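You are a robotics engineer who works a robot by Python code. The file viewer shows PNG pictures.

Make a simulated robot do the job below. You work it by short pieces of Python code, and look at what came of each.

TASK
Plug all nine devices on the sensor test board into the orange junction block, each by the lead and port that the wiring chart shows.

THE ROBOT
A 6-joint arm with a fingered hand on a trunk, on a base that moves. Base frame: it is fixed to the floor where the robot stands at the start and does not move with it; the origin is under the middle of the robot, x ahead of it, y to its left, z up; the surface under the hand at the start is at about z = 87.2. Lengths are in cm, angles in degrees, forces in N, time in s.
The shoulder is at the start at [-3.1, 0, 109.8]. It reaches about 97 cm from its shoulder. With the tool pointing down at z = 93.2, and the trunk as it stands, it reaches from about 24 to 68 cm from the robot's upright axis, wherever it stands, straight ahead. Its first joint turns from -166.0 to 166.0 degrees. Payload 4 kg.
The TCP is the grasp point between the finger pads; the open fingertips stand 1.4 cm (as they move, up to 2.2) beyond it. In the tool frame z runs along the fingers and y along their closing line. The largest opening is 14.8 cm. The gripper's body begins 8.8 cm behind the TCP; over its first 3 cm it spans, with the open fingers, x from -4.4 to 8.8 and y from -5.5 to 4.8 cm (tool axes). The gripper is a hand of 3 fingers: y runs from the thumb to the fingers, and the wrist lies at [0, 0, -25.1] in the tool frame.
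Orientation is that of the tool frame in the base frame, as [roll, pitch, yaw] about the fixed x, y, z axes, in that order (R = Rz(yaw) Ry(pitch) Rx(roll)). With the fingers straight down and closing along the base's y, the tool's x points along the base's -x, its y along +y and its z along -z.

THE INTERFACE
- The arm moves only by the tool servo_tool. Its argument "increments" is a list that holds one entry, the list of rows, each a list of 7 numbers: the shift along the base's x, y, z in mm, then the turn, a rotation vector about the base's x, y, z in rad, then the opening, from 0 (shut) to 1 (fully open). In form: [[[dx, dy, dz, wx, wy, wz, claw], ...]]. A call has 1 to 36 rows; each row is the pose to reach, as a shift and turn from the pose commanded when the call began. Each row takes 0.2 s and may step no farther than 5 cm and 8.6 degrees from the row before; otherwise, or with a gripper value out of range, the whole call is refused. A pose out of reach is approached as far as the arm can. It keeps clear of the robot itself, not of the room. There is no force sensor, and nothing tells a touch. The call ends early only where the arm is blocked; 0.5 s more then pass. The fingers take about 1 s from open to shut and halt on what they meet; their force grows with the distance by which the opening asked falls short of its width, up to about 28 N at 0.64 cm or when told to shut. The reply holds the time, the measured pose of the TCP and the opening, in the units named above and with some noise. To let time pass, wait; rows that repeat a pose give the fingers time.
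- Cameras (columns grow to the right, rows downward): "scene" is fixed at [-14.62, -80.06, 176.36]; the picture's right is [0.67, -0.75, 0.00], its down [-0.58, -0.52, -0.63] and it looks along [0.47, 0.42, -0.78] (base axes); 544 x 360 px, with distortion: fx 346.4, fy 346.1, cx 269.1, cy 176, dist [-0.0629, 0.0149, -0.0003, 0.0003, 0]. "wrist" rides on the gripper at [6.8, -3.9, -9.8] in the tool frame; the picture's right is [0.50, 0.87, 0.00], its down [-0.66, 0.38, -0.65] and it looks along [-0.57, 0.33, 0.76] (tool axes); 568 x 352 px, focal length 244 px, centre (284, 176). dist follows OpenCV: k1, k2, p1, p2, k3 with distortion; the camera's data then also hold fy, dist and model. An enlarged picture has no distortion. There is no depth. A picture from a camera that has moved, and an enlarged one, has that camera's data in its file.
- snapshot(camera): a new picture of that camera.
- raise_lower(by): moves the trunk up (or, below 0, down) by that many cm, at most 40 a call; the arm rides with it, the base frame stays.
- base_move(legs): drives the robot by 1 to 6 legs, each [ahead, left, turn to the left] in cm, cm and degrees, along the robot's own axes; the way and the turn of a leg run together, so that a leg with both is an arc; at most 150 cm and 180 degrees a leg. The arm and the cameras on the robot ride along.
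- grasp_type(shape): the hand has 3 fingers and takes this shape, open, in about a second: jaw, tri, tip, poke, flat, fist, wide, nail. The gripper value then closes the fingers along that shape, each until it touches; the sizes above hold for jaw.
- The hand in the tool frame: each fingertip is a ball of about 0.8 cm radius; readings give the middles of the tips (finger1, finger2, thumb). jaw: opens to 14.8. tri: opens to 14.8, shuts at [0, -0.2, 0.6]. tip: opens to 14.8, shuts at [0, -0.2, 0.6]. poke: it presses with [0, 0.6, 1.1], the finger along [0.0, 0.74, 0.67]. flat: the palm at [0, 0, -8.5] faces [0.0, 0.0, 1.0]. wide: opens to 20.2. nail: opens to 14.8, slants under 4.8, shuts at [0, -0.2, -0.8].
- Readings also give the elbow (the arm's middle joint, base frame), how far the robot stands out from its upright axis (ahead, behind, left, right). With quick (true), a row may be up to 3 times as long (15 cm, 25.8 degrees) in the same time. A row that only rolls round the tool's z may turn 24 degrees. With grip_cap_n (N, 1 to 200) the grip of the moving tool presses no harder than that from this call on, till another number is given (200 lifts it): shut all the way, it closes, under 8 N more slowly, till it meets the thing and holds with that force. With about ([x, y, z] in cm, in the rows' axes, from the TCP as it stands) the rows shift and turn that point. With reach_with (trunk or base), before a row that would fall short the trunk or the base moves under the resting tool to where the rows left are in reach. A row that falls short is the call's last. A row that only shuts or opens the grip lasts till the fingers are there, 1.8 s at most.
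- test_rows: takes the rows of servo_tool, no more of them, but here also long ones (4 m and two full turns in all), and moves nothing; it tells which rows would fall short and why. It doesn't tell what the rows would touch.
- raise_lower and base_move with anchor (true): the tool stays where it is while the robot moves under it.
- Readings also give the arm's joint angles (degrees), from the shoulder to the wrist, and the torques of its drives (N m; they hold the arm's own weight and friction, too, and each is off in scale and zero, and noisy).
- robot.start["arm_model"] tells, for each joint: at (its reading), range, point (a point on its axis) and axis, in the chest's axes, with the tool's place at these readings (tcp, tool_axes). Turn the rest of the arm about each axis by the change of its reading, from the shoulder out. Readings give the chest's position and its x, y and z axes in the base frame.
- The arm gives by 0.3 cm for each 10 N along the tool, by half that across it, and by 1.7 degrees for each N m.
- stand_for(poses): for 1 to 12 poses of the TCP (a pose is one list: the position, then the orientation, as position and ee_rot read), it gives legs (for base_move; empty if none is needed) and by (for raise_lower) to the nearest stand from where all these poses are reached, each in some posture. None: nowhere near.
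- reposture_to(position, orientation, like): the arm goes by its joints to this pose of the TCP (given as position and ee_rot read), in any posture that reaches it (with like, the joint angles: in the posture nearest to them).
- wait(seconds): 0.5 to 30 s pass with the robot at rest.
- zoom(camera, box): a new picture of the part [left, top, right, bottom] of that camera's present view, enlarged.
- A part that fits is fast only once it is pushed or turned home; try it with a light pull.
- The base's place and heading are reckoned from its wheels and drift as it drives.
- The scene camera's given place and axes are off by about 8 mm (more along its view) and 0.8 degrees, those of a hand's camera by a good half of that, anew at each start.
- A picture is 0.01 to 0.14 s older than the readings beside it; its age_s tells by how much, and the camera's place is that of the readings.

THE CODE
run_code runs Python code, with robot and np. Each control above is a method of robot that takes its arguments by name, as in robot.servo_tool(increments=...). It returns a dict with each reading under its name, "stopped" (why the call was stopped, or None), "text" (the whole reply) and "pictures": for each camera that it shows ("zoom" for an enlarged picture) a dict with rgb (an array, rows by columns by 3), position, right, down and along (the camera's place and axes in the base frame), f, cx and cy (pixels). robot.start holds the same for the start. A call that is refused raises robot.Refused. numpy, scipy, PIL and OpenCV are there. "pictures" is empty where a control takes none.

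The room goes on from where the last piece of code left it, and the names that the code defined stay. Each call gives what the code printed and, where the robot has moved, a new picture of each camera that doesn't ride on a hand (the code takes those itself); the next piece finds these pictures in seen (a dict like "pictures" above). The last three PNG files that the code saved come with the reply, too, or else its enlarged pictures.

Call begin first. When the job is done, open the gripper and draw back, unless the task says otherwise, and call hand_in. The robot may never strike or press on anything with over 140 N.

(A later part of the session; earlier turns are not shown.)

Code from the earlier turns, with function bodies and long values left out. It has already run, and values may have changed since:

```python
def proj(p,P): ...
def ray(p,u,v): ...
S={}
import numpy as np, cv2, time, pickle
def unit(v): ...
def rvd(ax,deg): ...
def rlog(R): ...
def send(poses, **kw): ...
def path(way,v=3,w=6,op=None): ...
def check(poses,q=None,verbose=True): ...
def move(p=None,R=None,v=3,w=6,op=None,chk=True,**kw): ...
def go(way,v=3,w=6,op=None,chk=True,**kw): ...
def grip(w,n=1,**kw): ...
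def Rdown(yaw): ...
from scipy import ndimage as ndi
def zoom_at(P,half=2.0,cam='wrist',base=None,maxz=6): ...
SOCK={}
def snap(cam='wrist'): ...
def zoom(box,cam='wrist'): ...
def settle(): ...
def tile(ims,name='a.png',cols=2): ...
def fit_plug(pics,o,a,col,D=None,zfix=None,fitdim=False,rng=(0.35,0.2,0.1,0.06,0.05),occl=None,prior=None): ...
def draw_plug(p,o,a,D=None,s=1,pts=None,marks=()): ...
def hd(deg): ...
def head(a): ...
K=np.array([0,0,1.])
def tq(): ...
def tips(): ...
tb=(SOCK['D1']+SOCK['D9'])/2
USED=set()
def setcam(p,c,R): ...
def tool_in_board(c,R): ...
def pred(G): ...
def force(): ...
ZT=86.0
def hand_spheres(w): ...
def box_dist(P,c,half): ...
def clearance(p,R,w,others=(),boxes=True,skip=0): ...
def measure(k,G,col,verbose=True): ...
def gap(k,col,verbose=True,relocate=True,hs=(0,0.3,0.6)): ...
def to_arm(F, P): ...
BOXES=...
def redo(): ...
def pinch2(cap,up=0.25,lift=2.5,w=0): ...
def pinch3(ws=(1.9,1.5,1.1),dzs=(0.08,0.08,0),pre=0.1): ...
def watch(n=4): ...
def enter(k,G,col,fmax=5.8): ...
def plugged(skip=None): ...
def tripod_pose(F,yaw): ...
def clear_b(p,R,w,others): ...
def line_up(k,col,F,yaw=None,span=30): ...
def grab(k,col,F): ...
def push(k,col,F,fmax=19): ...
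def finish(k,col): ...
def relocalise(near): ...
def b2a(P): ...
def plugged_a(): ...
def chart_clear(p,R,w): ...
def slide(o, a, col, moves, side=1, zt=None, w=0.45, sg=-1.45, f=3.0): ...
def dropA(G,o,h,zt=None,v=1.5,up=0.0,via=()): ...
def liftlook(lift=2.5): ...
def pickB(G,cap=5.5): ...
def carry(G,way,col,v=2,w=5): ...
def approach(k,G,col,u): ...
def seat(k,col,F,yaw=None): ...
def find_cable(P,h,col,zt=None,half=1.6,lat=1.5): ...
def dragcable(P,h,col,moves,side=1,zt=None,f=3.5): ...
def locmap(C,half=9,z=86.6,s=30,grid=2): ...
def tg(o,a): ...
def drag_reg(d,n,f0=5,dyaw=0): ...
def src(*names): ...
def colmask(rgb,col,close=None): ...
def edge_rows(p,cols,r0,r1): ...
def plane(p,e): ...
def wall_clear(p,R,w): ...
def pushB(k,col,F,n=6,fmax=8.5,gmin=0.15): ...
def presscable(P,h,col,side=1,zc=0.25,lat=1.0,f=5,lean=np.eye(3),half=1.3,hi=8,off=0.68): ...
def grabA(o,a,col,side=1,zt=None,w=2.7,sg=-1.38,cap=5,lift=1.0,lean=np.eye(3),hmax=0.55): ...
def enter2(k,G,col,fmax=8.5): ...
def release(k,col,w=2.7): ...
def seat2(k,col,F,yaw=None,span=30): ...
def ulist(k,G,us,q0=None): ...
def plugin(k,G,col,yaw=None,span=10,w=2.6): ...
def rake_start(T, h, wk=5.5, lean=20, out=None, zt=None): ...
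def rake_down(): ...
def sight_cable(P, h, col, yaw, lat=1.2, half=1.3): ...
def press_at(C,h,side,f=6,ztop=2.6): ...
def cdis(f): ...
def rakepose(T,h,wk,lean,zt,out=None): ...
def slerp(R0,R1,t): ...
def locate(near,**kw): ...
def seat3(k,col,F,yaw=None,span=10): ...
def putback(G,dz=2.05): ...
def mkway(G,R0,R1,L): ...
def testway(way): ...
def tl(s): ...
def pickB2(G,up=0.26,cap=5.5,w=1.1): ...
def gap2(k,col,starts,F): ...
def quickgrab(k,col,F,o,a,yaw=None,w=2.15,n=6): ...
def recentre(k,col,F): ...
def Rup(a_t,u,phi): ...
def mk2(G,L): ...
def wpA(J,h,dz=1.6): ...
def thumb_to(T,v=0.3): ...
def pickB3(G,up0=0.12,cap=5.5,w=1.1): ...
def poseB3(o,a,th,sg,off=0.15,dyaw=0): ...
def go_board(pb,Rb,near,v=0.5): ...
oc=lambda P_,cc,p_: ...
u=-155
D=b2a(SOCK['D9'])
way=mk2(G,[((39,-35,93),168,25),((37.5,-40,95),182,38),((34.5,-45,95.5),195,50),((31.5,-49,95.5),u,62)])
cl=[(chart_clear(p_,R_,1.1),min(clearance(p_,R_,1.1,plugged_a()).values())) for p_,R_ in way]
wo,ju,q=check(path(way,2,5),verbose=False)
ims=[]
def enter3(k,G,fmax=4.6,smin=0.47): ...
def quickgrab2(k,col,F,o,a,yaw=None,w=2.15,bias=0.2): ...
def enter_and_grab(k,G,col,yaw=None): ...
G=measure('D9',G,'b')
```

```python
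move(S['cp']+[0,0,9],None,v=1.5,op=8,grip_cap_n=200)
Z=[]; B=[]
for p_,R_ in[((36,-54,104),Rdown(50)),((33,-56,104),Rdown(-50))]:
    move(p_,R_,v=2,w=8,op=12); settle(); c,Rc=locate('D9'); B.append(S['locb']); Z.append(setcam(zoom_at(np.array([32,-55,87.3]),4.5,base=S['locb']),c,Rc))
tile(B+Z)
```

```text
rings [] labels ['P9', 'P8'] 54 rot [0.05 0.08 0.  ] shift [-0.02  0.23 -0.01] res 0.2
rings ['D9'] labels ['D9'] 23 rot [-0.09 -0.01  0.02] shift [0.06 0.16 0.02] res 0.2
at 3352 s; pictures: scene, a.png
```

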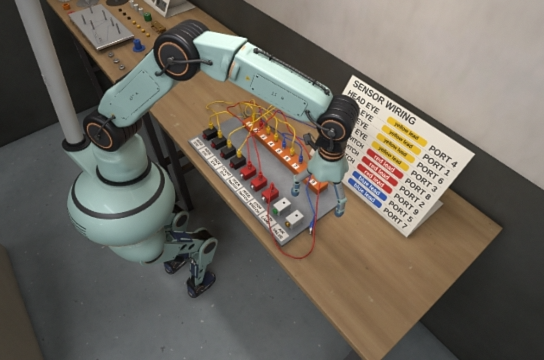

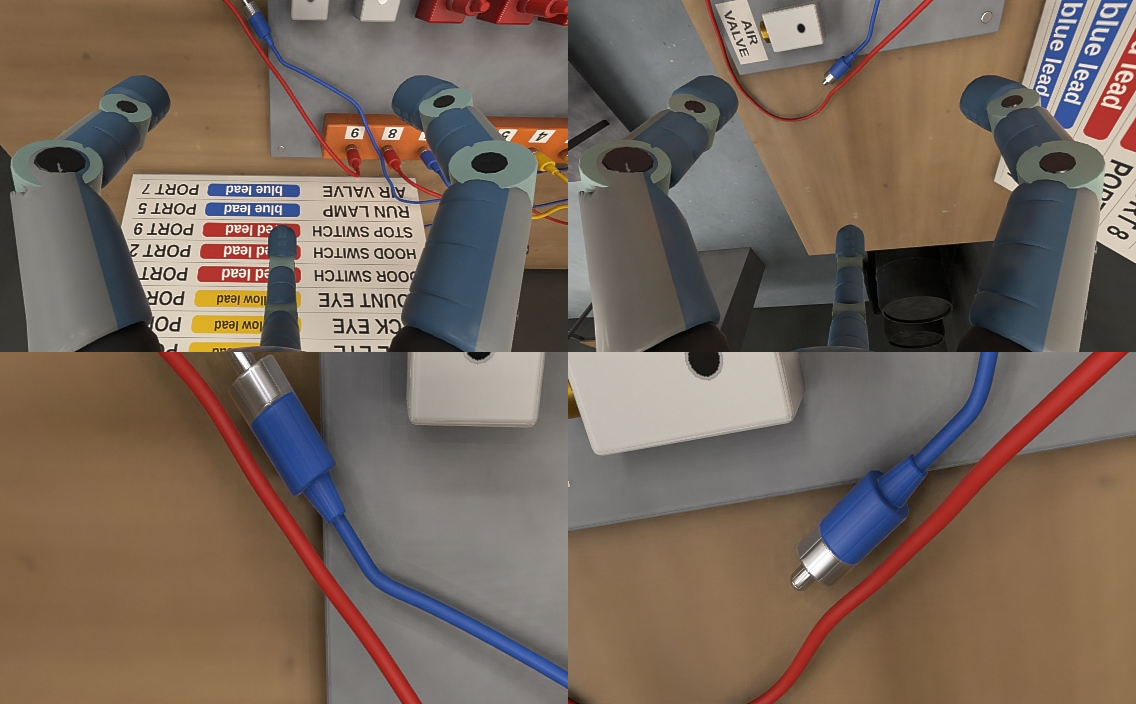

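```python
res=[]
for pt in(10,20):
    for hh in(-140,-155):
        for o0 in([30.3,-55.8,86.7],[31,-55.6,86.7]):
            a_=np.cos(np.radians(pt))*hd(hh)-np.sin(np.radians(pt))*K
            res.append(fit_plug(Z,np.array(o0),a_,'b',rng=(0.8,0.4,0.2,0.1,0.05)))
res.sort(key=lambda r:-r['nin'])
for r_ in res[:3]: print(r_['nin'],r_['nall'],np.round(r_['o'],2),round(head(r_['a']),1),round(float(np.degrees(np.arcsin(-r_['a'][2]))),1))
ob,ab=res[0]['o'],res[0]['a']
def tri_cable(b0,b1,pts,col):
    D=ndi.distance_transform_edt(colmask(b1['rgb'],col)); out=[]
    for uv in pts:
        d=ray(b0,*uv); c=np.array(b0['position']); zs=np.arange(86.2,101,0.05); X=c+d*((zs-c[2])/d[2])[:,None]; q=proj(b1,X).astype(int)
        ok=(q[:,0]>=0)&(q[:,0]<568)&(q[:,1]>=0)&(q[:,1]<352); v=np.where(ok,D[np.clip(q[:,1],0,351),np.clip(q[:,0],0,567)],0)
        if v.max()>0: out.append(X[np.argmax(ndi.gaussian_filter1d(v,2))])
    return np.array(out)
print(np.round(tri_cable(B[0],B[1],[(228,3),(245,27),(262,56),(280,85),(300,117),(320,145)],'r'),1))
print(np.round(tri_cable(B[0],B[1],[(282,62),(310,78),(345,97),(362,113)],'b'),1))
tile([draw_plug(z,ob,ab) for z in Z])
```

```text
172 215 [ 30.77 -55.58  87.1 ] -155.2 11.3
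167 214 [ 30.77 -55.58  87.1 ] -155.1 11.2
167 214 [ 30.77 -55.58  87.1 ] -155.1 11.3
[[ 30.2 -57.1  88.2]
 [ 31.9 -55.8  89.9]
 [ 34.6 -55.   89. ]
 [ 38.5 -54.   86.4]]
[[ 33.9 -52.9  94.7]
 [ 37.2 -50.7  89.3]]
at 3352 s; pictures: a.png
```

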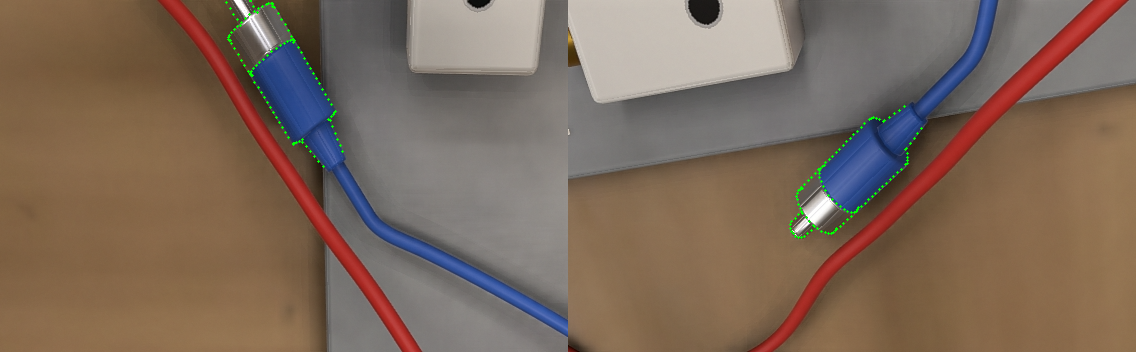

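```python
def poseB4(o,a,th,sg,off=0.15,dyaw=0,roll=0):
    p,R=poseB3(o,a,th,sg,off,dyaw); Q=rvd(a,roll); c=o+sg*a
    return c+Q@(p-c),Q@R
for th in(37,40):
  for dy in(-8,8):
    for ro in(0,10,16,22):
        p,R=poseB4(ob,ab,th,-2.15,0.12,dy,-ro); pa=b2a(p); c=clearance(pa,R,2.3,plugged_a()); pl={k_:c['pl%d'%i] for i,k_ in enumerate(sorted(USED))}
        T=p+np.array([[1.69,0.98,0.6],[-1.69,0.98,0.6]])@R.T
        print(th,dy,ro,'blk',c['blk'],'board',c['board'],sorted([(v,k_) for k_,v in pl.items()])[:1],'chart',chart_clear(pa,R,2.3),np.round(T[:,2],2))
```

```text
37 -8 0 blk -0.11 board -0.27 [(3.38, 'P9')] chart 5.14 [87.56 87.56]
37 -8 10 blk -0.09 board 0.02 [(3.73, 'P9')] chart 3.38 [87.84 87.27]
37 -8 16 blk -0.04 board 0.18 [(3.96, 'P9')] chart 2.34 [88.01 87.1 ]
37 -8 22 blk 0.04 board 0.35 [(4.21, 'P9')] chart 1.33 [88.17 86.94]
37 8 0 blk -0.76 board -0.27 [(2.99, 'P9')] chart 7.75 [87.56 87.56]
37 8 10 blk -0.74 board 0.02 [(3.24, 'P9')] chart 6.16 [87.85 87.28]
37 8 16 blk -0.71 board 0.15 [(3.42, 'P9')] chart 5.14 [88.01 87.11]
37 8 22 blk -0.65 board -0.05 [(3.63, 'P9')] chart 4.09 [88.18 86.95]
40 -8 0 blk -0.13 board -0.26 [(4.04, 'P9')] chart 6.19 [87.57 87.57]
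40 -8 10 blk -0.1 board 0.02 [(4.38, 'P9')] chart 4.31 [87.85 87.28]
40 -8 16 blk -0.04 board 0.19 [(4.6, 'P9')] chart 3.16 [88.01 87.11]
40 -8 22 blk 0.04 board 0.35 [(4.85, 'P9')] chart 2.04 [88.18 86.94]
40 8 0 blk -0.79 board -0.26 [(3.7, 'P9')] chart 8.62 [87.57 87.57]
40 8 10 blk -0.77 board 0.03 [(3.95, 'P9')] chart 6.93 [87.85 87.28]
40 8 16 blk -0.73 board 0.19 [(4.13, 'P9')] chart 5.85 [88.02 87.12]
40 8 22 blk -0.65 board 0.05 [(4.34, 'P9')] chart 4.71 [88.18 86.96]
at 3352 s; pictures: none, as the robot has not moved
```

```python
for n in ['poseB4','go_board','pickB3','liftlook','hoverB','approach','enter2','enter3','pushB','carry','mk2']:
    try:
        src(n)
    except Exception as e:
        print(n,'ERR',e)
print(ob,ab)
```

```text
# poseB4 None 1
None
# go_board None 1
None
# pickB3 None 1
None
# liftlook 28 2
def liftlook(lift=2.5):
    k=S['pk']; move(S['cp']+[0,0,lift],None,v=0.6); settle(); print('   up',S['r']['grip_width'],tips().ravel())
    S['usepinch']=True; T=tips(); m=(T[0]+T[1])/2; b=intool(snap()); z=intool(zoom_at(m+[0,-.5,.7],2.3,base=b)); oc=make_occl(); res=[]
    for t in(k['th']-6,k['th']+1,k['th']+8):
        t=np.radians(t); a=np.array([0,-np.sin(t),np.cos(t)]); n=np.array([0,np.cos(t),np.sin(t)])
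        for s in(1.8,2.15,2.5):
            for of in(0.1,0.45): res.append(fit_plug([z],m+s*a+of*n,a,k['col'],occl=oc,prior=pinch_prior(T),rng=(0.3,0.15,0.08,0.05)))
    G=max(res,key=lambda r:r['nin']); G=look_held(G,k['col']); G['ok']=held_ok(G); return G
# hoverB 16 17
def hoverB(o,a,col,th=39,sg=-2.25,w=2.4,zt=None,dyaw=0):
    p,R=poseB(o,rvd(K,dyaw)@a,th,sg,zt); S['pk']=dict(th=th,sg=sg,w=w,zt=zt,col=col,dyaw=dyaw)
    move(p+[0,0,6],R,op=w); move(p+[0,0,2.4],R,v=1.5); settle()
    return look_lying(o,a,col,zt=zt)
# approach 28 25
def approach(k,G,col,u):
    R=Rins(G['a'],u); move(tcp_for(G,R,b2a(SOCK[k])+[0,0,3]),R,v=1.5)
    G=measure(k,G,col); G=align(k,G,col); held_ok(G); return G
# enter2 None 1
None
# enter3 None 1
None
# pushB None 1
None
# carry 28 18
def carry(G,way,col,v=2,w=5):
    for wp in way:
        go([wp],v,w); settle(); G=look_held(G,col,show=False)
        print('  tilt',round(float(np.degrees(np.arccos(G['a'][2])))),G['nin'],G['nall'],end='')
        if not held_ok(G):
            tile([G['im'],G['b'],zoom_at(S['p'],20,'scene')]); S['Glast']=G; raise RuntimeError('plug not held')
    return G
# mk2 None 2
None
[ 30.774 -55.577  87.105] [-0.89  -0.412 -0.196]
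at 3352 s; pictures: none, as the robot has not moved
```

```python
import inspect
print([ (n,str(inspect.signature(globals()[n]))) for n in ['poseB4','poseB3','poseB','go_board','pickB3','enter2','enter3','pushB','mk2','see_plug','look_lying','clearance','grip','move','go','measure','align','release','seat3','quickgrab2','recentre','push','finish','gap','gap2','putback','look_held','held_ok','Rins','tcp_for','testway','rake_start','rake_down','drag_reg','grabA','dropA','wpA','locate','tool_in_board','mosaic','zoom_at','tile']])
for n in ['poseB','look_lying','clearance','measure','align','release','seat3','quickgrab2','recentre','push','finish','look_held','held_ok','Rins','tcp_for','grip','move','go']:
    src(n)
b=snap(); z=zoom_at(b2a(ob),6,base=b); tile([b,z,zoom_at(b2a(ob),20,'scene')])
```

```text
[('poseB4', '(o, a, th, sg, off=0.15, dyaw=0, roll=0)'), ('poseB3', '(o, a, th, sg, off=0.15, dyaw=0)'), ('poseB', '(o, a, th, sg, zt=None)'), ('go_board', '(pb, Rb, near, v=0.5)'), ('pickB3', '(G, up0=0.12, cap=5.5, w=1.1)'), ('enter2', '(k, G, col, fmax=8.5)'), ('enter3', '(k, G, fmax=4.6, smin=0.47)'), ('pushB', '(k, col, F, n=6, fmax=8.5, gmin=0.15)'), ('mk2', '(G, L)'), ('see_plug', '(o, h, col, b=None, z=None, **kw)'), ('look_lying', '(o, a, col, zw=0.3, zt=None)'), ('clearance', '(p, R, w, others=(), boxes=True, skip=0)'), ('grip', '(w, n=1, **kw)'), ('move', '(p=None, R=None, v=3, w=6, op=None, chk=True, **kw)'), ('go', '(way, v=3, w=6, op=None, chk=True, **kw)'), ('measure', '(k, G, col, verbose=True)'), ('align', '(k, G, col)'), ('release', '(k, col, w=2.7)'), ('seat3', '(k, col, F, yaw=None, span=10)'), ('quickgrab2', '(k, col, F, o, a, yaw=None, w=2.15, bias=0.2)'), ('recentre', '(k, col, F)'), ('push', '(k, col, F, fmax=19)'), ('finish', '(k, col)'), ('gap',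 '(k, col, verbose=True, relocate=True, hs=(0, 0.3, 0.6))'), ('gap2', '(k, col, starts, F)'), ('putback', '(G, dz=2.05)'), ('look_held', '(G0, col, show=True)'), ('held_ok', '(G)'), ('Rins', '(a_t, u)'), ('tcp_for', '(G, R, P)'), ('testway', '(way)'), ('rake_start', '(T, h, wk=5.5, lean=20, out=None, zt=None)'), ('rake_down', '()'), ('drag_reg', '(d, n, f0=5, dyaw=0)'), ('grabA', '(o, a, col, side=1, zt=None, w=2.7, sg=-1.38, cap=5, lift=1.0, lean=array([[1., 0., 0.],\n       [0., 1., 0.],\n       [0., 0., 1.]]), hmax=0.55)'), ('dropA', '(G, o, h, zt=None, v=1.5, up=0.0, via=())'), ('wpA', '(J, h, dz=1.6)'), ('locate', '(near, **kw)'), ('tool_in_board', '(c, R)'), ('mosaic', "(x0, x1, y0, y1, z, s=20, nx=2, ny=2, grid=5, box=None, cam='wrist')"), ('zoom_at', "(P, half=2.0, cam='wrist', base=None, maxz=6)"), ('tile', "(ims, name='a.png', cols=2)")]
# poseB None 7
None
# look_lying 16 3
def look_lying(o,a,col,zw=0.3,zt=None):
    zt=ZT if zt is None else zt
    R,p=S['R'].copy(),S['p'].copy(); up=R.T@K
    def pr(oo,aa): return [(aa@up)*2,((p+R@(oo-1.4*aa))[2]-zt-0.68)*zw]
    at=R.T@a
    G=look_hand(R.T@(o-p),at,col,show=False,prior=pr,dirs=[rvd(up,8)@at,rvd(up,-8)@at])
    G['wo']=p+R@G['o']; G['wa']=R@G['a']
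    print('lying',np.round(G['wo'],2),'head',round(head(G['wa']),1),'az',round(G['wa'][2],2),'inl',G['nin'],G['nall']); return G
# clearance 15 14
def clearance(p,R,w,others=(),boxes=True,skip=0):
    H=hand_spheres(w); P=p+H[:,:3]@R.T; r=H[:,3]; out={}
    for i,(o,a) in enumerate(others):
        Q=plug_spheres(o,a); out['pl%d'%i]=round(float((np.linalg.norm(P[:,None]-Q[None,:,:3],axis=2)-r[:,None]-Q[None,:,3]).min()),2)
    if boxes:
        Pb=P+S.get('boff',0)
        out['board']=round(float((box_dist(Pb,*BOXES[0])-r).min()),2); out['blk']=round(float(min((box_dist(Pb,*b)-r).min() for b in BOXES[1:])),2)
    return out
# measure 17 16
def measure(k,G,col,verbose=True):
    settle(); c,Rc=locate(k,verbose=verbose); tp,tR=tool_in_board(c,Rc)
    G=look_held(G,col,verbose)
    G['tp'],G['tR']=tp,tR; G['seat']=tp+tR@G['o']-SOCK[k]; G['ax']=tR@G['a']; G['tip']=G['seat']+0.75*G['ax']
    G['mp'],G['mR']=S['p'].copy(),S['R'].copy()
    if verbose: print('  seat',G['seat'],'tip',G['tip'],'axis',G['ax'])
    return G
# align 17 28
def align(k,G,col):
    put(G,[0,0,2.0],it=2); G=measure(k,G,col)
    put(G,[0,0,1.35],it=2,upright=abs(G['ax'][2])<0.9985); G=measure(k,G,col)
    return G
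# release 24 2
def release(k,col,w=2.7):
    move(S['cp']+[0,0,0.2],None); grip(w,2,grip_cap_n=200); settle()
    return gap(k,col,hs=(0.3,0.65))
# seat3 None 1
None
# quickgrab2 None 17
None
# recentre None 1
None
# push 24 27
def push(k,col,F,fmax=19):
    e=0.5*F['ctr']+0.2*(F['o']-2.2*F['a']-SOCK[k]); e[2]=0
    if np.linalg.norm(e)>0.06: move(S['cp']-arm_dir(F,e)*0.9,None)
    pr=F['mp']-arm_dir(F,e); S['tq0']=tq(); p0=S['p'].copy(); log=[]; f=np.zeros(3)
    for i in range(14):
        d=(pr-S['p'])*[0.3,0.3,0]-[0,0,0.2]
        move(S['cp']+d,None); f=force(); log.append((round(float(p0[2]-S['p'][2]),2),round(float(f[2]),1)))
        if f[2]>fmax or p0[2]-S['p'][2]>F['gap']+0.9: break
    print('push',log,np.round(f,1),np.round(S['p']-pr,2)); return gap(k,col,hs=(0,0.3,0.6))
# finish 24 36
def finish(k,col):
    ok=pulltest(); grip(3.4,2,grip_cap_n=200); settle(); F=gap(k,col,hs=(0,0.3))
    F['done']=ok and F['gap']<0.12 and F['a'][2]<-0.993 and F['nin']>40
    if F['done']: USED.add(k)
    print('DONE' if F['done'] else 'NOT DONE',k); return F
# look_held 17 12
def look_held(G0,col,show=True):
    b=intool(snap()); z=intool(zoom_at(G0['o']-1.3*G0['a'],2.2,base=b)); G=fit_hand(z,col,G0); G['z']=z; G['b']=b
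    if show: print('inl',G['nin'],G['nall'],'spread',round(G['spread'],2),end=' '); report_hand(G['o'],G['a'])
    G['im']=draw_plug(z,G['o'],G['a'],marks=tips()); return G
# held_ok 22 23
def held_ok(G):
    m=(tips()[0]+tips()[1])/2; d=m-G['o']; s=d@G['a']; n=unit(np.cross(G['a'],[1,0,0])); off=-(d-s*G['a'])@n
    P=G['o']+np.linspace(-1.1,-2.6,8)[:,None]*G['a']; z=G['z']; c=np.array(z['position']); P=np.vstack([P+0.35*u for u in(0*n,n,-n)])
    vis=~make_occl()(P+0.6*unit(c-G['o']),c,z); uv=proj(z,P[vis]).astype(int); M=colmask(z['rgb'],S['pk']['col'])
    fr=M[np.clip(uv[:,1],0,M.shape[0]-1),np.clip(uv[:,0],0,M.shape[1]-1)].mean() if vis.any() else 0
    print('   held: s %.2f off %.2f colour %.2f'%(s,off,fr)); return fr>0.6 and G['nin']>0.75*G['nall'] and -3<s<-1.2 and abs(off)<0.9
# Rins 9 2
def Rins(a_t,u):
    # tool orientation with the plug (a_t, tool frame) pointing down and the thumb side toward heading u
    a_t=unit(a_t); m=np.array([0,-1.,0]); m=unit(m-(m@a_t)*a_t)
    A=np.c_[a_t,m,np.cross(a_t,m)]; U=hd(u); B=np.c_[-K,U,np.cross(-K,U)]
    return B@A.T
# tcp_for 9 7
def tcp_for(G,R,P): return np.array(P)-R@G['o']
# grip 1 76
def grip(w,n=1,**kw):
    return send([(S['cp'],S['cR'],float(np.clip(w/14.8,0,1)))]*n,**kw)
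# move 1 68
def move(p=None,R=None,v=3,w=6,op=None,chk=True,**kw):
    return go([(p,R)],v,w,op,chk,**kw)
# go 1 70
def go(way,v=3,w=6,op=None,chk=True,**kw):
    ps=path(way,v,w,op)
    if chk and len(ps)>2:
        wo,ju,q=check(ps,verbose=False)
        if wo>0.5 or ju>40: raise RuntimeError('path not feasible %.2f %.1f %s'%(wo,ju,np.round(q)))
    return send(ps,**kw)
at 3352 s; pictures: a.png
```

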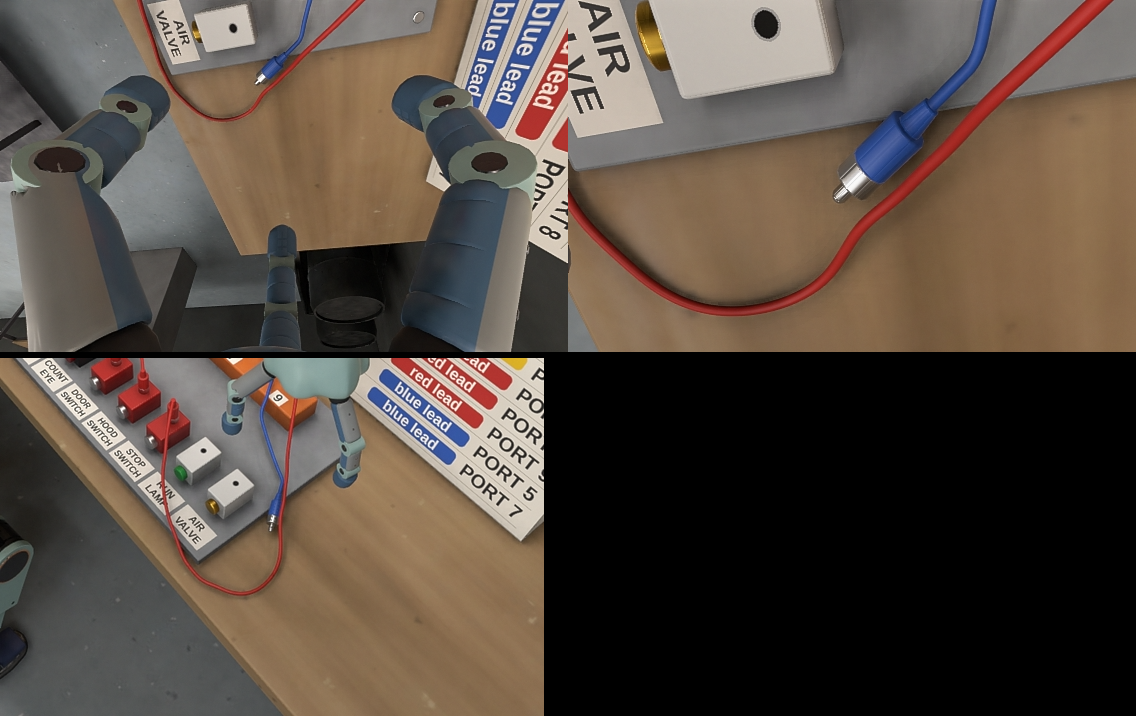

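```python
for n in ['hand_spheres','plugged_a','b2a','chart_clear','locate','tool_in_board','see_plug','put','pulltest','force','gap','putback','rake_start','rake_down','drag_reg','grabA','dropA','wpA']:
    src(n)
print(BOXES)
for th in (38,40,42):
  for dy in(-8,-10,-12):
    for ro in (-10,-16,-22):
        pb,Rb=poseB4(ob,ab,th,-2.15,off=0.12,dyaw=dy,roll=ro)
        print(th,dy,ro,np.round(pb,2),[clearance(b2a(pb),Rb,w) for w in (2.0,2.4)])
```

```text
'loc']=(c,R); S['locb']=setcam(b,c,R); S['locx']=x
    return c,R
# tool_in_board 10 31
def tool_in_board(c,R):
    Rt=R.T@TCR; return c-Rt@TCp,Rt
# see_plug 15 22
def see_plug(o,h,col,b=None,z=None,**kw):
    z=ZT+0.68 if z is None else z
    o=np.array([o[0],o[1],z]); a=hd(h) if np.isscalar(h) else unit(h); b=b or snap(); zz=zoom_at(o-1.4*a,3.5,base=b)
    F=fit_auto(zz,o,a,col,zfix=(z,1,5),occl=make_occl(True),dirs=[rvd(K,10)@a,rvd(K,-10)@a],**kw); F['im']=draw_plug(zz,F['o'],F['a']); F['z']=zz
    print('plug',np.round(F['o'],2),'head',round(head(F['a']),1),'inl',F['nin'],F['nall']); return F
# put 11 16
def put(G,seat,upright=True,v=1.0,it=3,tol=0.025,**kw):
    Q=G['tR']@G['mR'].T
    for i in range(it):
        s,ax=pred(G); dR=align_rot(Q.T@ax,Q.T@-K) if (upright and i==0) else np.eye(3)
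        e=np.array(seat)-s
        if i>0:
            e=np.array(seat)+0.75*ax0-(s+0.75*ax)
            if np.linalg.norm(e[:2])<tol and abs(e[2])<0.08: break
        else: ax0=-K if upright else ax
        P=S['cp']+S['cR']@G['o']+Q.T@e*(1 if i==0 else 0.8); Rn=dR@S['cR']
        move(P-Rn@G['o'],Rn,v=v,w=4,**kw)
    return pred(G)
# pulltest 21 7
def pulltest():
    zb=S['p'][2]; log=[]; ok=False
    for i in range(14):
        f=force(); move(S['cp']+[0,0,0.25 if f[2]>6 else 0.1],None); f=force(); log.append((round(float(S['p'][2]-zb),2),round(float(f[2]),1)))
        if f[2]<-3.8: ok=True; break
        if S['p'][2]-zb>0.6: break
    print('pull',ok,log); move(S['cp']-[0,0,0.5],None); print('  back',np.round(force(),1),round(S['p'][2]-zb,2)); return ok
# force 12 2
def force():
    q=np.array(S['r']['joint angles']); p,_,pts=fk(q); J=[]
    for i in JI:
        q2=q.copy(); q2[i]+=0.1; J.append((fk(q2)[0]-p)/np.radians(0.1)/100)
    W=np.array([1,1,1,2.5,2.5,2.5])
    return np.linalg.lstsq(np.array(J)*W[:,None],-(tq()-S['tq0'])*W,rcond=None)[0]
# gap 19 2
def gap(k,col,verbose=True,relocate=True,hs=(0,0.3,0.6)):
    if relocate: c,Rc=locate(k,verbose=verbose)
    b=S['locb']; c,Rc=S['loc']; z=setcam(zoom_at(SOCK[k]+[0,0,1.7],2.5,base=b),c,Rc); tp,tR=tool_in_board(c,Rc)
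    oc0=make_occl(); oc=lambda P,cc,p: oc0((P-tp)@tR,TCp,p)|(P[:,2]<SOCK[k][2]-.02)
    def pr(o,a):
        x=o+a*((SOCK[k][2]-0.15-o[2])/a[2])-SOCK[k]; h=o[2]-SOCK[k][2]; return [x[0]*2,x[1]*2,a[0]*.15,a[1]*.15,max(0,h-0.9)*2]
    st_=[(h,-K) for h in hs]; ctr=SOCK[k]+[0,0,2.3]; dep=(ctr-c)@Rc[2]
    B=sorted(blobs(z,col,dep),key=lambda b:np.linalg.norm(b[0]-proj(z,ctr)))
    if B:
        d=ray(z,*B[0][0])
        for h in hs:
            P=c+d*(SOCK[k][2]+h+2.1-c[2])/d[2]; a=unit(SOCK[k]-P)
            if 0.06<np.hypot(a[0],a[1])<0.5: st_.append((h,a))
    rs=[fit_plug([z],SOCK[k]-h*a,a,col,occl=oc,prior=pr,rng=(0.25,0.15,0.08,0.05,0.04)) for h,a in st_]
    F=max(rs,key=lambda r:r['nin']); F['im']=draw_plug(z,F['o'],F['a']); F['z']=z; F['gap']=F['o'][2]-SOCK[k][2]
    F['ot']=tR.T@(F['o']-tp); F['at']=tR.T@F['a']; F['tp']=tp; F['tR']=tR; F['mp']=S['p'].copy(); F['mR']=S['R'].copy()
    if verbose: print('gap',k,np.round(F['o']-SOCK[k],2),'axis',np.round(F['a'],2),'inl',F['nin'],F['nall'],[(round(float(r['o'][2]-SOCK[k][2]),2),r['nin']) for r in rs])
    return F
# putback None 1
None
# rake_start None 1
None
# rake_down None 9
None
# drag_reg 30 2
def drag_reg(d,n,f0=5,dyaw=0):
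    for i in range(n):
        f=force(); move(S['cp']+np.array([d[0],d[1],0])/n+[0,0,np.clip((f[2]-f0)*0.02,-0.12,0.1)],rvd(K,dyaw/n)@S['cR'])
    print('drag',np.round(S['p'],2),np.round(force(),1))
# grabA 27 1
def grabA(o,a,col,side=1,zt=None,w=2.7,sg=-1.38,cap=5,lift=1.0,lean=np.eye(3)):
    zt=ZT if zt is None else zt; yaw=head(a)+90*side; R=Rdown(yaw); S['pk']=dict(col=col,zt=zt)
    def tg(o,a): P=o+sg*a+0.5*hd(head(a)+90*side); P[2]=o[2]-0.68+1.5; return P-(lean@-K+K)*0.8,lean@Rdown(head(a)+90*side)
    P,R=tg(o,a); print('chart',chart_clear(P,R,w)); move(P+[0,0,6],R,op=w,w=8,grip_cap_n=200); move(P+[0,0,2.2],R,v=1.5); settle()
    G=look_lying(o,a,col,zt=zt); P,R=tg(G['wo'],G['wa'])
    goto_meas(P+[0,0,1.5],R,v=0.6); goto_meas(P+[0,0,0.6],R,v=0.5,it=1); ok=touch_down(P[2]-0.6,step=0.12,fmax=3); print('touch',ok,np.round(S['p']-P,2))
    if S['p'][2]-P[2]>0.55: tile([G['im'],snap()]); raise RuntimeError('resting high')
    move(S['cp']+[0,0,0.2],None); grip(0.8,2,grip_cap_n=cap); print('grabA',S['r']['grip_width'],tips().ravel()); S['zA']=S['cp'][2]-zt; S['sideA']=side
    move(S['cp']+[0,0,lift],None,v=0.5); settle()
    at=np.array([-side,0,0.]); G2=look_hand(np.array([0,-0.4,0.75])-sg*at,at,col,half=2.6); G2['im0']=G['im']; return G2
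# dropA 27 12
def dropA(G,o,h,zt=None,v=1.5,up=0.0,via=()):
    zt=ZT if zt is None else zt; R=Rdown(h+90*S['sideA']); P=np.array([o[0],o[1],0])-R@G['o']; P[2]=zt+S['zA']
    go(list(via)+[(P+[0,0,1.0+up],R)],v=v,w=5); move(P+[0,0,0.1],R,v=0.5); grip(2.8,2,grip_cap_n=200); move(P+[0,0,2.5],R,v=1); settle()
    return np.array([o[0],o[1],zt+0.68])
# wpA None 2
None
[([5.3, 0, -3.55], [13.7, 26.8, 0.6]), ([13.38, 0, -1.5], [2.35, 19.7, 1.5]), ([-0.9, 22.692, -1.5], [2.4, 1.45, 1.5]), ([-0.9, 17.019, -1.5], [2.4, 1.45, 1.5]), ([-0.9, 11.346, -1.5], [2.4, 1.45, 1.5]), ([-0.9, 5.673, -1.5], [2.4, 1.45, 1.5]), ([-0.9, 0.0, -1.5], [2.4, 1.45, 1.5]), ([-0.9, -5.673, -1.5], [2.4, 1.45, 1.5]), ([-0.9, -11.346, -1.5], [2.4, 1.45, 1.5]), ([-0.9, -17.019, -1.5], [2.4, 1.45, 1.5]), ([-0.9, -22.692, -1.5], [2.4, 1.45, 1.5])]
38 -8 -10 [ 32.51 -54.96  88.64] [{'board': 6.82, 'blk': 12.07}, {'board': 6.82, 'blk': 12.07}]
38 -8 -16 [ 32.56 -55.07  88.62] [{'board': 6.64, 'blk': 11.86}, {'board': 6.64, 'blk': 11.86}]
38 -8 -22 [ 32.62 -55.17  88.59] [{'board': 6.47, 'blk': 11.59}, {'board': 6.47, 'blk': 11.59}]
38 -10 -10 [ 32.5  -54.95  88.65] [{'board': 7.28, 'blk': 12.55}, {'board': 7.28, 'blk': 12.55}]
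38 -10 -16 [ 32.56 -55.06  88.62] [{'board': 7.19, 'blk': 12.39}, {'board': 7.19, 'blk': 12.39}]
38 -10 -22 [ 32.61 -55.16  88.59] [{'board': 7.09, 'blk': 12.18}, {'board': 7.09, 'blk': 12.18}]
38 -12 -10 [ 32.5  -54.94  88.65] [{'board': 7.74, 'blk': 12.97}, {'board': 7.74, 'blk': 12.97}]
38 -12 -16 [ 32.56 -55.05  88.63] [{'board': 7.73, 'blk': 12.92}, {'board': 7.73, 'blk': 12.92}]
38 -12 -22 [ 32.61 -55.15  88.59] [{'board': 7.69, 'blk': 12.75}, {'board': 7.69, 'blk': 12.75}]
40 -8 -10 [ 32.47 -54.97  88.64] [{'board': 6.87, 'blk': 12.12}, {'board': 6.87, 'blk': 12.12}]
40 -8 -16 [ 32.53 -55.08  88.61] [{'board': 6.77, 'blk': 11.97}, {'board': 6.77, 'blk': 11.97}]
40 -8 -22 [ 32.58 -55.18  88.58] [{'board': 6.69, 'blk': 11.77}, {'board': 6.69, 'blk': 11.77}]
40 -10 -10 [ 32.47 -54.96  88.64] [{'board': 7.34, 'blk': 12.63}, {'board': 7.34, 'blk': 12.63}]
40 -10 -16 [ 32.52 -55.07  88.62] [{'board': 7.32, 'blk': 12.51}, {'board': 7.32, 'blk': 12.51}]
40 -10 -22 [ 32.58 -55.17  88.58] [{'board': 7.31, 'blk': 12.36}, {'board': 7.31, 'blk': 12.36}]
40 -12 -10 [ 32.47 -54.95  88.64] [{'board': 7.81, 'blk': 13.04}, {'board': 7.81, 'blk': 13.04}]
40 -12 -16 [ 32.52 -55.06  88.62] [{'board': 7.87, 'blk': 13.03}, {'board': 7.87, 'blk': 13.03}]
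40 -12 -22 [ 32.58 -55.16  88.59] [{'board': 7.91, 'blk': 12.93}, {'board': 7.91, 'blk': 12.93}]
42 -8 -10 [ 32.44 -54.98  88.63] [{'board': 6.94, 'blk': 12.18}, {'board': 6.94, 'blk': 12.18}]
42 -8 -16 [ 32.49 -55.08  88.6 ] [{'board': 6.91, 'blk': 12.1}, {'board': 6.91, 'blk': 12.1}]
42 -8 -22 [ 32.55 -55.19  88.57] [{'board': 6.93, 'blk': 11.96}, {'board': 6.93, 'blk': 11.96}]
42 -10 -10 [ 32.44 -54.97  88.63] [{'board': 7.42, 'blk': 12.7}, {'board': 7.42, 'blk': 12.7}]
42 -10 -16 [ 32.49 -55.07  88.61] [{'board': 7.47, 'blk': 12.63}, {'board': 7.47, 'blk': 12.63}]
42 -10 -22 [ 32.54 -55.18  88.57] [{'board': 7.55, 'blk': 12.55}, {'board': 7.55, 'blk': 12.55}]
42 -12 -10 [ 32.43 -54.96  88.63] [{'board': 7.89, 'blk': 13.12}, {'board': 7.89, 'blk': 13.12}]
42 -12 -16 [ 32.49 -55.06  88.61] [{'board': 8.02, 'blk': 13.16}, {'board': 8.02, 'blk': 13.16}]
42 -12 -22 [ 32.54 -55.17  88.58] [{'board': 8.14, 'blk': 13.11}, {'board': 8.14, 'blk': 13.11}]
at 3352 s; pictures: none, as the robot has not moved
```

```python
ey=unit(SOCK['D1']-SOCK['D9']); ex=np.cross(ey,K); BL=np.c_[ex,ey,K]
print(head(ex),SOCK['D5'],SOCK['P5'],BL.T@(SOCK['P5']-SOCK['D5']),BL.T@(ob-SOCK['D5']))
def clr2(pb,Rb,w):
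    H=hand_spheres(w); P=pb+H[:,:3]@Rb.T; r=H[:,3]; L=(P-SOCK['D5'])@BL
    d=lambda b: round(float((box_dist(L,*b)-r).min()),2)
    return dict(board=d(BOXES[0]),blk=d(BOXES[1]),D8=d(BOXES[-2]),D9=d(BOXES[-1]),tab=round(float((P[:,2]-r).min()-ZT),2))
for th in (40,):
  for dy in(-8,-10,-12,-15):
    for ro in (0,-10,-16,-22):
        pb,Rb=poseB4(ob,ab,th,-2.15,off=0.12,dyaw=dy,roll=ro)
        print(th,dy,ro,np.round(pb,2),[clr2(pb,Rb,w) for w in (2.0,2.4)])
src('hand_spheres'); print(np.round(hand_spheres(2.4),1))
```

```text
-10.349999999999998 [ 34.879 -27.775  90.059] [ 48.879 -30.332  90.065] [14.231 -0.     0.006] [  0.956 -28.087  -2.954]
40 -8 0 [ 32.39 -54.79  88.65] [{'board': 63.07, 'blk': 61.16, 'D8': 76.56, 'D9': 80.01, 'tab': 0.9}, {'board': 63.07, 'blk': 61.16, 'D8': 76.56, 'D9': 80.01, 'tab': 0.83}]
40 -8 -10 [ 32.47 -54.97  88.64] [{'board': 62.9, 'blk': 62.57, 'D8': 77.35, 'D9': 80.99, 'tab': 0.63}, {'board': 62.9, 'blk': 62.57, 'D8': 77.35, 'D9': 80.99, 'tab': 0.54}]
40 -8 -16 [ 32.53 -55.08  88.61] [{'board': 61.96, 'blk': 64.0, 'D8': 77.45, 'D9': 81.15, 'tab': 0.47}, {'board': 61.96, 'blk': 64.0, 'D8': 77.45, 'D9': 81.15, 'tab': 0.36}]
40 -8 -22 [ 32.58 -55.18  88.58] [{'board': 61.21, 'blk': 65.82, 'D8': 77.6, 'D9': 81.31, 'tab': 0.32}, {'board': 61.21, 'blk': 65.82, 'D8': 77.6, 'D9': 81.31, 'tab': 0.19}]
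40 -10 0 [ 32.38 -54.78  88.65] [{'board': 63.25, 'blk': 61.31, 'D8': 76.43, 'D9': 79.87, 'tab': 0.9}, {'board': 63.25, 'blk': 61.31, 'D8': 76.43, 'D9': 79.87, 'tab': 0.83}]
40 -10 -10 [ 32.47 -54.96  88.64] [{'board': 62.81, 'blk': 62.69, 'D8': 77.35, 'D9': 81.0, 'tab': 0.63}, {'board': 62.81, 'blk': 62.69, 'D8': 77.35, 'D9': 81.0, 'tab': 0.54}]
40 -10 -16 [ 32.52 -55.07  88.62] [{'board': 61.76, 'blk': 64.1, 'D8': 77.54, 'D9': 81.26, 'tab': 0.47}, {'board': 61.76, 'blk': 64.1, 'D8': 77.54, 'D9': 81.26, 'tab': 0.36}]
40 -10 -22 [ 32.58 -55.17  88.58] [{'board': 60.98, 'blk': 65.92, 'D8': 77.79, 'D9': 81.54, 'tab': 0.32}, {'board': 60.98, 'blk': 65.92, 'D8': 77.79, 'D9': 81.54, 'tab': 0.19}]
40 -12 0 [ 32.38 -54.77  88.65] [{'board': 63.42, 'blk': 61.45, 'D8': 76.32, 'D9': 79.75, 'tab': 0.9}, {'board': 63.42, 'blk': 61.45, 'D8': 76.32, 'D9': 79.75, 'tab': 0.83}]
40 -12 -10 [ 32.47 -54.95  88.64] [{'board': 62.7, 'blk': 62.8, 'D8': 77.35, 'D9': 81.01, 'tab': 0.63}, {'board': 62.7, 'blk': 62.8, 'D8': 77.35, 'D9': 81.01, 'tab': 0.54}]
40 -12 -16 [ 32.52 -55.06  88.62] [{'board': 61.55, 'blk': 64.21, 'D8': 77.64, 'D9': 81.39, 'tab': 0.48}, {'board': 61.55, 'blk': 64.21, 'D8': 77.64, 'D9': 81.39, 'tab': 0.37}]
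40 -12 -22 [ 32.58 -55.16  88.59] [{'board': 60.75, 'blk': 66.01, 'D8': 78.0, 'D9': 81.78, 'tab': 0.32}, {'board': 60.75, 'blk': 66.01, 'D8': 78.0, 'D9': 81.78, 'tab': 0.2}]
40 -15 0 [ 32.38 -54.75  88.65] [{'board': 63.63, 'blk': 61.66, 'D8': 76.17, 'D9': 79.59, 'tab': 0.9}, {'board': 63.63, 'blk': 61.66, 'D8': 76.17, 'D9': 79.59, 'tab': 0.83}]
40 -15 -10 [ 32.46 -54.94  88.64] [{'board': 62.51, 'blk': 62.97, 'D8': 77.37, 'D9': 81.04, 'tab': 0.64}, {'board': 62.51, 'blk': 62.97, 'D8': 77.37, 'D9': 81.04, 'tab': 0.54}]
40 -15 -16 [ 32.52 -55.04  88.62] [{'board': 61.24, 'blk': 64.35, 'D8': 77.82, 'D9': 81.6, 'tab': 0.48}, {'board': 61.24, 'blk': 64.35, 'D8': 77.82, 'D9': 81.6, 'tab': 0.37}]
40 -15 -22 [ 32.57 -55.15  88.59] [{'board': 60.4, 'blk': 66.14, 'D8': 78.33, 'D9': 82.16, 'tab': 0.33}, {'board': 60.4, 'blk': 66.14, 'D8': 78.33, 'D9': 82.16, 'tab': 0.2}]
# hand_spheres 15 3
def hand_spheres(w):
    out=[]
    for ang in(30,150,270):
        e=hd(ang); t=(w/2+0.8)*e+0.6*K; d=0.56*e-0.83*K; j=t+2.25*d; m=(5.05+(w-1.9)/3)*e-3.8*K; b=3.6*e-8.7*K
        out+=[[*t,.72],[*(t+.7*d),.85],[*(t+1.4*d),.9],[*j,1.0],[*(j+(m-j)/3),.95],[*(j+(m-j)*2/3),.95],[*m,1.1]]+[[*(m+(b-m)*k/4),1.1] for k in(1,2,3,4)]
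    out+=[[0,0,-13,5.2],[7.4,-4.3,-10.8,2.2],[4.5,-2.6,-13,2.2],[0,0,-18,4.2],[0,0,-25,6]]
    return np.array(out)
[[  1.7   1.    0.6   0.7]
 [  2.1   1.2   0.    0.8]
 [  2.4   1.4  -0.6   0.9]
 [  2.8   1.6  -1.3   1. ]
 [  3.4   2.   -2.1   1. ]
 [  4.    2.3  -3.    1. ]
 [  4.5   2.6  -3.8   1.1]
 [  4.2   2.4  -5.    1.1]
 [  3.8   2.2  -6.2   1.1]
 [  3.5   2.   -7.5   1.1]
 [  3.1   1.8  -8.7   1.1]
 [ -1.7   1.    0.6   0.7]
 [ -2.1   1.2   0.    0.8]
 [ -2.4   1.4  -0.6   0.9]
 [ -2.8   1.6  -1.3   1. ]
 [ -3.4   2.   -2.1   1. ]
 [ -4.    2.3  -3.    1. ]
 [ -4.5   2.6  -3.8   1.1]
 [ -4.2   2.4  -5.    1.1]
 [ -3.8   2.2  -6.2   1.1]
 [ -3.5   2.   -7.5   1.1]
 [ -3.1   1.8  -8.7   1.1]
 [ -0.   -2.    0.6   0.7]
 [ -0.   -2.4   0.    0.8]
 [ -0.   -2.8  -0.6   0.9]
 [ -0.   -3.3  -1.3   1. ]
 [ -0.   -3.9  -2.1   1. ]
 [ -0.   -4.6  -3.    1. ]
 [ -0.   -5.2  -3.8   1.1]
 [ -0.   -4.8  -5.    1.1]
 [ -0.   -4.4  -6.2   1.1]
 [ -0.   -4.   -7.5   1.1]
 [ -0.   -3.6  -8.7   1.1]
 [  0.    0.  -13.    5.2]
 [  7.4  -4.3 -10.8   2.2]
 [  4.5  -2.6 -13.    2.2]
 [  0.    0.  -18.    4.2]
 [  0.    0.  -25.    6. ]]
at 3352 s; pictures: none, as the robot has not moved
```

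```python
src('box_dist'); src('b2a'); print(S.get('boff'),b2a(ob),ob); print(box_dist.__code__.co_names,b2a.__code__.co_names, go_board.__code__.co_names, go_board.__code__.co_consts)
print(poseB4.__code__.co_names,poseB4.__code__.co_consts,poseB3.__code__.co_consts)
```

```text
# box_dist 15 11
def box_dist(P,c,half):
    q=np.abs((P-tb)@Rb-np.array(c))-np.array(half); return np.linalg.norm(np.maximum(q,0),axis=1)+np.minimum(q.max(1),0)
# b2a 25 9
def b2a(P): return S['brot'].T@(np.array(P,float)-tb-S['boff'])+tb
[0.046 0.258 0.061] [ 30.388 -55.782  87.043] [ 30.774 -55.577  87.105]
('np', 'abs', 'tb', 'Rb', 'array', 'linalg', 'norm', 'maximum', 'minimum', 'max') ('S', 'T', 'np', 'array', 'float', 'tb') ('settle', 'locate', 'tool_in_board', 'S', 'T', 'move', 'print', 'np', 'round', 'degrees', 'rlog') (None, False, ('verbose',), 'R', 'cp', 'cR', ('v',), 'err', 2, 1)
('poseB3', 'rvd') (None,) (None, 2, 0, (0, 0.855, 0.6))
at 3352 s; pictures: none, as the robot has not moved
```

```python
import types
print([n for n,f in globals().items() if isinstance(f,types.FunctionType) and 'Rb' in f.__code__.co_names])
print(tb,SOCK['D5'],{k:np.round(BL.T@(v-tb),3).tolist() for k,v in SOCK.items() if k in('D1','D9','P1','P9','P5')})
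Rb=BL.copy()
for th in (40,):
  for dy in(-8,-10,-12,-15):
    for ro in (0,-10,-16,-22):
        pq,Rq=poseB4(ob,ab,th,-2.15,off=0.12,dyaw=dy,roll=ro)
        print(th,dy,ro,np.round(pq,2),[clearance(pq-S['boff'],Rq,w) for w in (2.0,2.4)])
```

```text
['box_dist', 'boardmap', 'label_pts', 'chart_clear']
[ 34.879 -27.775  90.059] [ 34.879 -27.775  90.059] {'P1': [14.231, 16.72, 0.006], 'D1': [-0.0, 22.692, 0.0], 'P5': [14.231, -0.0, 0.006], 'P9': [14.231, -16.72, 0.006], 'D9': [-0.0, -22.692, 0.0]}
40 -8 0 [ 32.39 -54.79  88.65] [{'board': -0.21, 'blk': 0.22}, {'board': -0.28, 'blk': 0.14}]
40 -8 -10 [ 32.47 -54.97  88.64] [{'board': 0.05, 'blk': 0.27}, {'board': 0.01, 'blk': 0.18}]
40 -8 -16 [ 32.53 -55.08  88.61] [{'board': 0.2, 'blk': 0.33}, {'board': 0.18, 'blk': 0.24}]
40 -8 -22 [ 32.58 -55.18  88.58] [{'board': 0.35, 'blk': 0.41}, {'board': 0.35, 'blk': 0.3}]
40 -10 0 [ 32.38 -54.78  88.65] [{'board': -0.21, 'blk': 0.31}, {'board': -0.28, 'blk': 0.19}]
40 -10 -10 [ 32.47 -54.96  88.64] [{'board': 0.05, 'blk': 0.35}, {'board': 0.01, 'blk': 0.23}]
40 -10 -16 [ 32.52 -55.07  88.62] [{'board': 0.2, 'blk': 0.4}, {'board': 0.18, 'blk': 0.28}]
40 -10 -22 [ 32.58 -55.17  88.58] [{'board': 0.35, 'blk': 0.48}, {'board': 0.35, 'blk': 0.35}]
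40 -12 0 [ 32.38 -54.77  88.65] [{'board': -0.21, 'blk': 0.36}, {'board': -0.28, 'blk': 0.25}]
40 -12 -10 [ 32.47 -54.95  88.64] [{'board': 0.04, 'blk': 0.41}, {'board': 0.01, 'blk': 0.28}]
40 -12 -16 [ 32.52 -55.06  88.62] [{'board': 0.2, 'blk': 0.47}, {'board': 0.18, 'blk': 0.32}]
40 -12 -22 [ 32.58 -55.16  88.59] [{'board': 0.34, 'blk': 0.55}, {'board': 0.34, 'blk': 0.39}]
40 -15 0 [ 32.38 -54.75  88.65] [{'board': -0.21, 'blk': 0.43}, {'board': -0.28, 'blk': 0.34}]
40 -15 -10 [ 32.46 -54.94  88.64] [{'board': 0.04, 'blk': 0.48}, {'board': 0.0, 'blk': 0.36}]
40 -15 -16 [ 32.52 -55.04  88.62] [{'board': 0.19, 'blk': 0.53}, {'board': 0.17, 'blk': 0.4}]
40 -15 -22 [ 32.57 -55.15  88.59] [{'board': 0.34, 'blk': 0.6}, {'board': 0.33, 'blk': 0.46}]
at 3352 s; pictures: none, as the robot has not moved
```

```python
pq,Rq=poseB4(ob,ab,40,-2.15,off=0.12,dyaw=-10,roll=-18)
rt=hd(-65)
print(np.round(S['cp'],1),head(S['cR'][:,1]),S['r']['joint angles'])
pa=b2a(pq)
way=[(pa+[0,0,13],Rq),(pa+[0,0,6.5]-0.8*rt,Rq)]
print([chart_clear(p,R,3) for p,R in way],[clearance(p,R,3,plugged_a()) for p,R in way])
print(check(path(way,3,6,3)))
```

```text
[ 33. -56. 104.] -49.99999999999997 [69.2, 35.7, 0.0, 69.5, 8.8, 71.9, -23.2]
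[8.35, 5.38] [{'pl0': 44.07, 'pl1': 38.64, 'pl2': 33.28, 'pl3': 28.0, 'pl4': 22.88, 'pl5': 18.08, 'pl6': 13.88, 'pl7': 39.24, 'pl8': 35.38, 'pl9': 31.59, 'pl10': 27.89, 'pl11': 24.32, 'pl12': 20.97, 'pl13': 17.94, 'pl14': 15.41, 'pl15': 13.63, 'board': 12.13, 'blk': 10.16}, {'pl0': 42.2, 'pl1': 36.6, 'pl2': 31.02, 'pl3': 25.48, 'pl4': 20.01, 'pl5': 14.68, 'pl6': 9.61, 'pl7': 37.42, 'pl8': 33.43, 'pl9': 29.5, 'pl10': 25.65, 'pl11': 21.9, 'pl12': 18.21, 'pl13': 14.65, 'pl14': 11.38, 'pl15': 8.58, 'board': 5.61, 'blk': 3.78}]
check: worst 0.0 jump 4.2 q end [ 54.  56.   0.  54. -28.  92. -75.]
(np.float64(7.280114634508809e-11), np.float64(4.150168866163746), array([ 53.767,  56.229,   0.   ,  53.897, -28.097,  92.037, -75.169]))
at 3352 s; pictures: none, as the robot has not moved
```

```python
go(way,v=2,w=6,op=3.0,grip_cap_n=200); settle()
b=snap(); z=zoom_at(b2a(ob)-2*ab,5,base=b); tile([b,z,zoom_at(b2a(ob)+[3,2,3],14,'scene')])
```

```text
at 3357 s; pictures: scene, a.png
```

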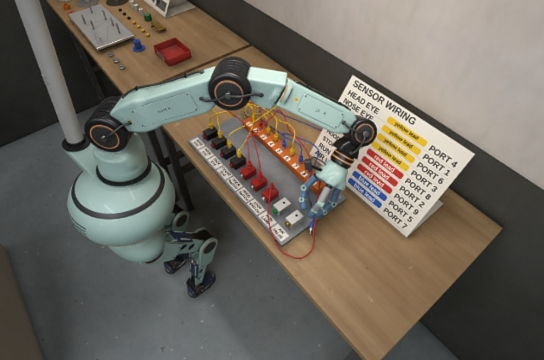

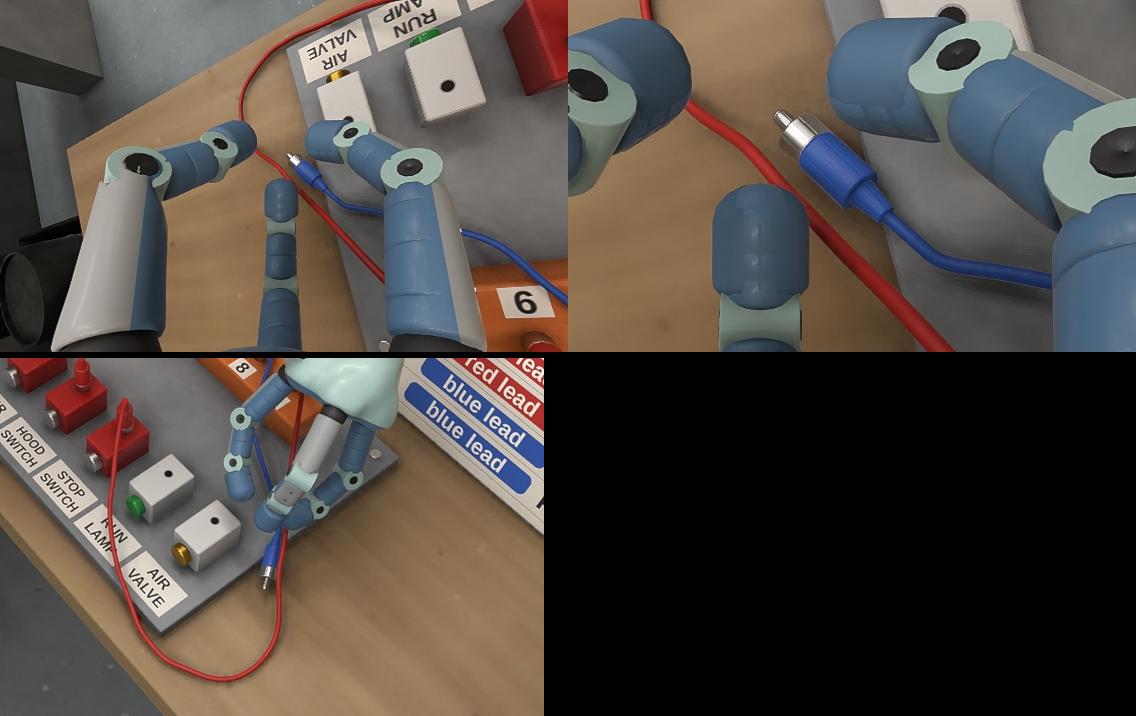

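```python
for dz,sh,w in[(3.2,1.0,0.8),(2.3,0.5,0.8),(2.0,0.3,0.8),(1.5,0,2.3)]:
    print(dz,sh,w,clearance(pq+[0,0,dz]-sh*rt-S['boff'],Rq,w))
grip(0.8,2)
go_board(pq+[0,0,4.5]-1.0*rt,Rq,'D9',v=1)
go_board(pq+[0,0,3.0]-0.9*rt,Rq,'D9')
b=snap(); z=zoom_at(b2a(ob)-2*ab,5,base=b); tile([b,z,zoom_at(b2a(ob)+[2,1,2],8,'scene')])
```

```text
3.2 1.0 0.8 {'board': 2.87, 'blk': 1.0}
2.3 0.5 0.8 {'board': 2.05, 'blk': 0.68}
2.0 0.3 0.8 {'board': 1.81, 'blk': 0.75}
1.5 0 2.3 {'board': 1.34, 'blk': 0.34}
err [-0.05 -0.03 -0.12] [ 0.3 -0.1 -0. ]
err [-0.03 -0.01  0.22] [-0.5 -0.  -0.1]
at 3362 s; pictures: scene, a.png
```

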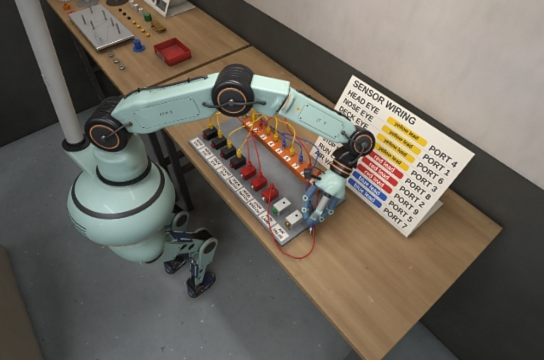

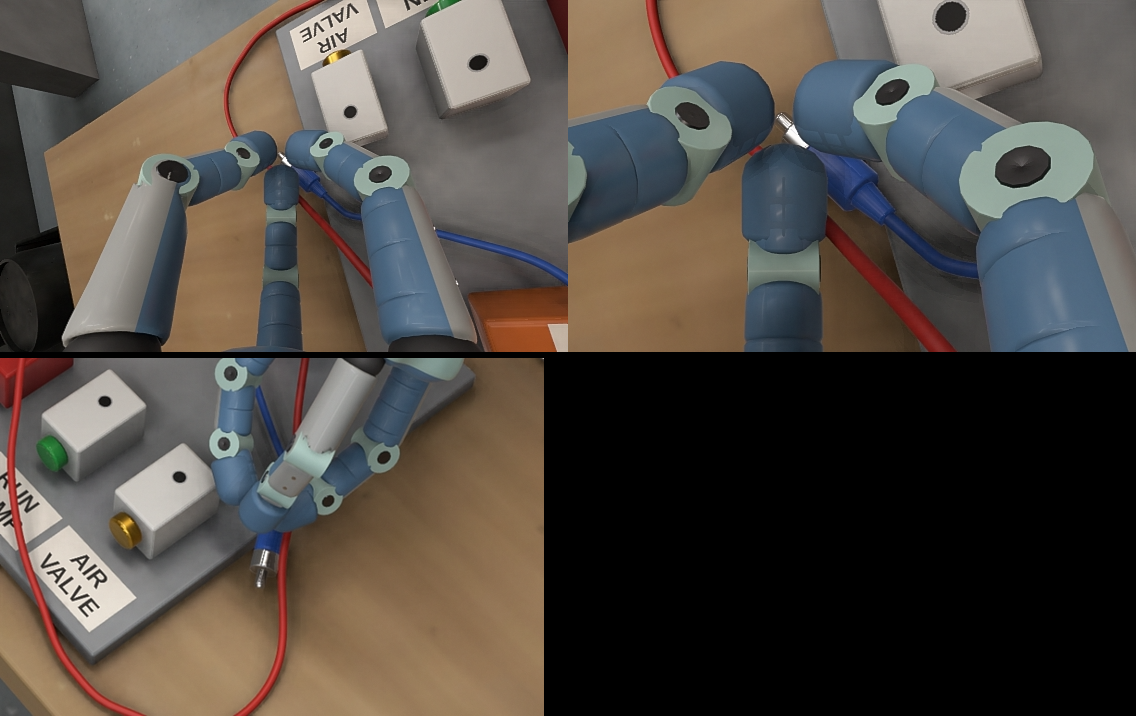

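```python
S['tq0']=tq()
move(S['cp']+[0,0,-1.0]+0.3*rt,None,v=0.5); print(np.round(force(),1))
b=snap(); z1=zoom_at(b2a(ob)-2*ab,4,base=b); s1=zoom_at(b2a(ob)+[2,1,1],6,'scene')
grip(2.0,2); move(S['cp']+[0,0,-0.2]+0.7*rt,None,v=0.5); print(np.round(force(),1)); settle()
b=snap(); z=zoom_at(b2a(ob)-2*ab,4,base=b); tile([z1,s1,z,zoom_at(b2a(ob)+[2,1,1],6,'scene')])
```

```text
[-0.1  0.   0. ]
[ 0.1  0.2 -0.1]
at 3365 s; pictures: scene, a.png
```

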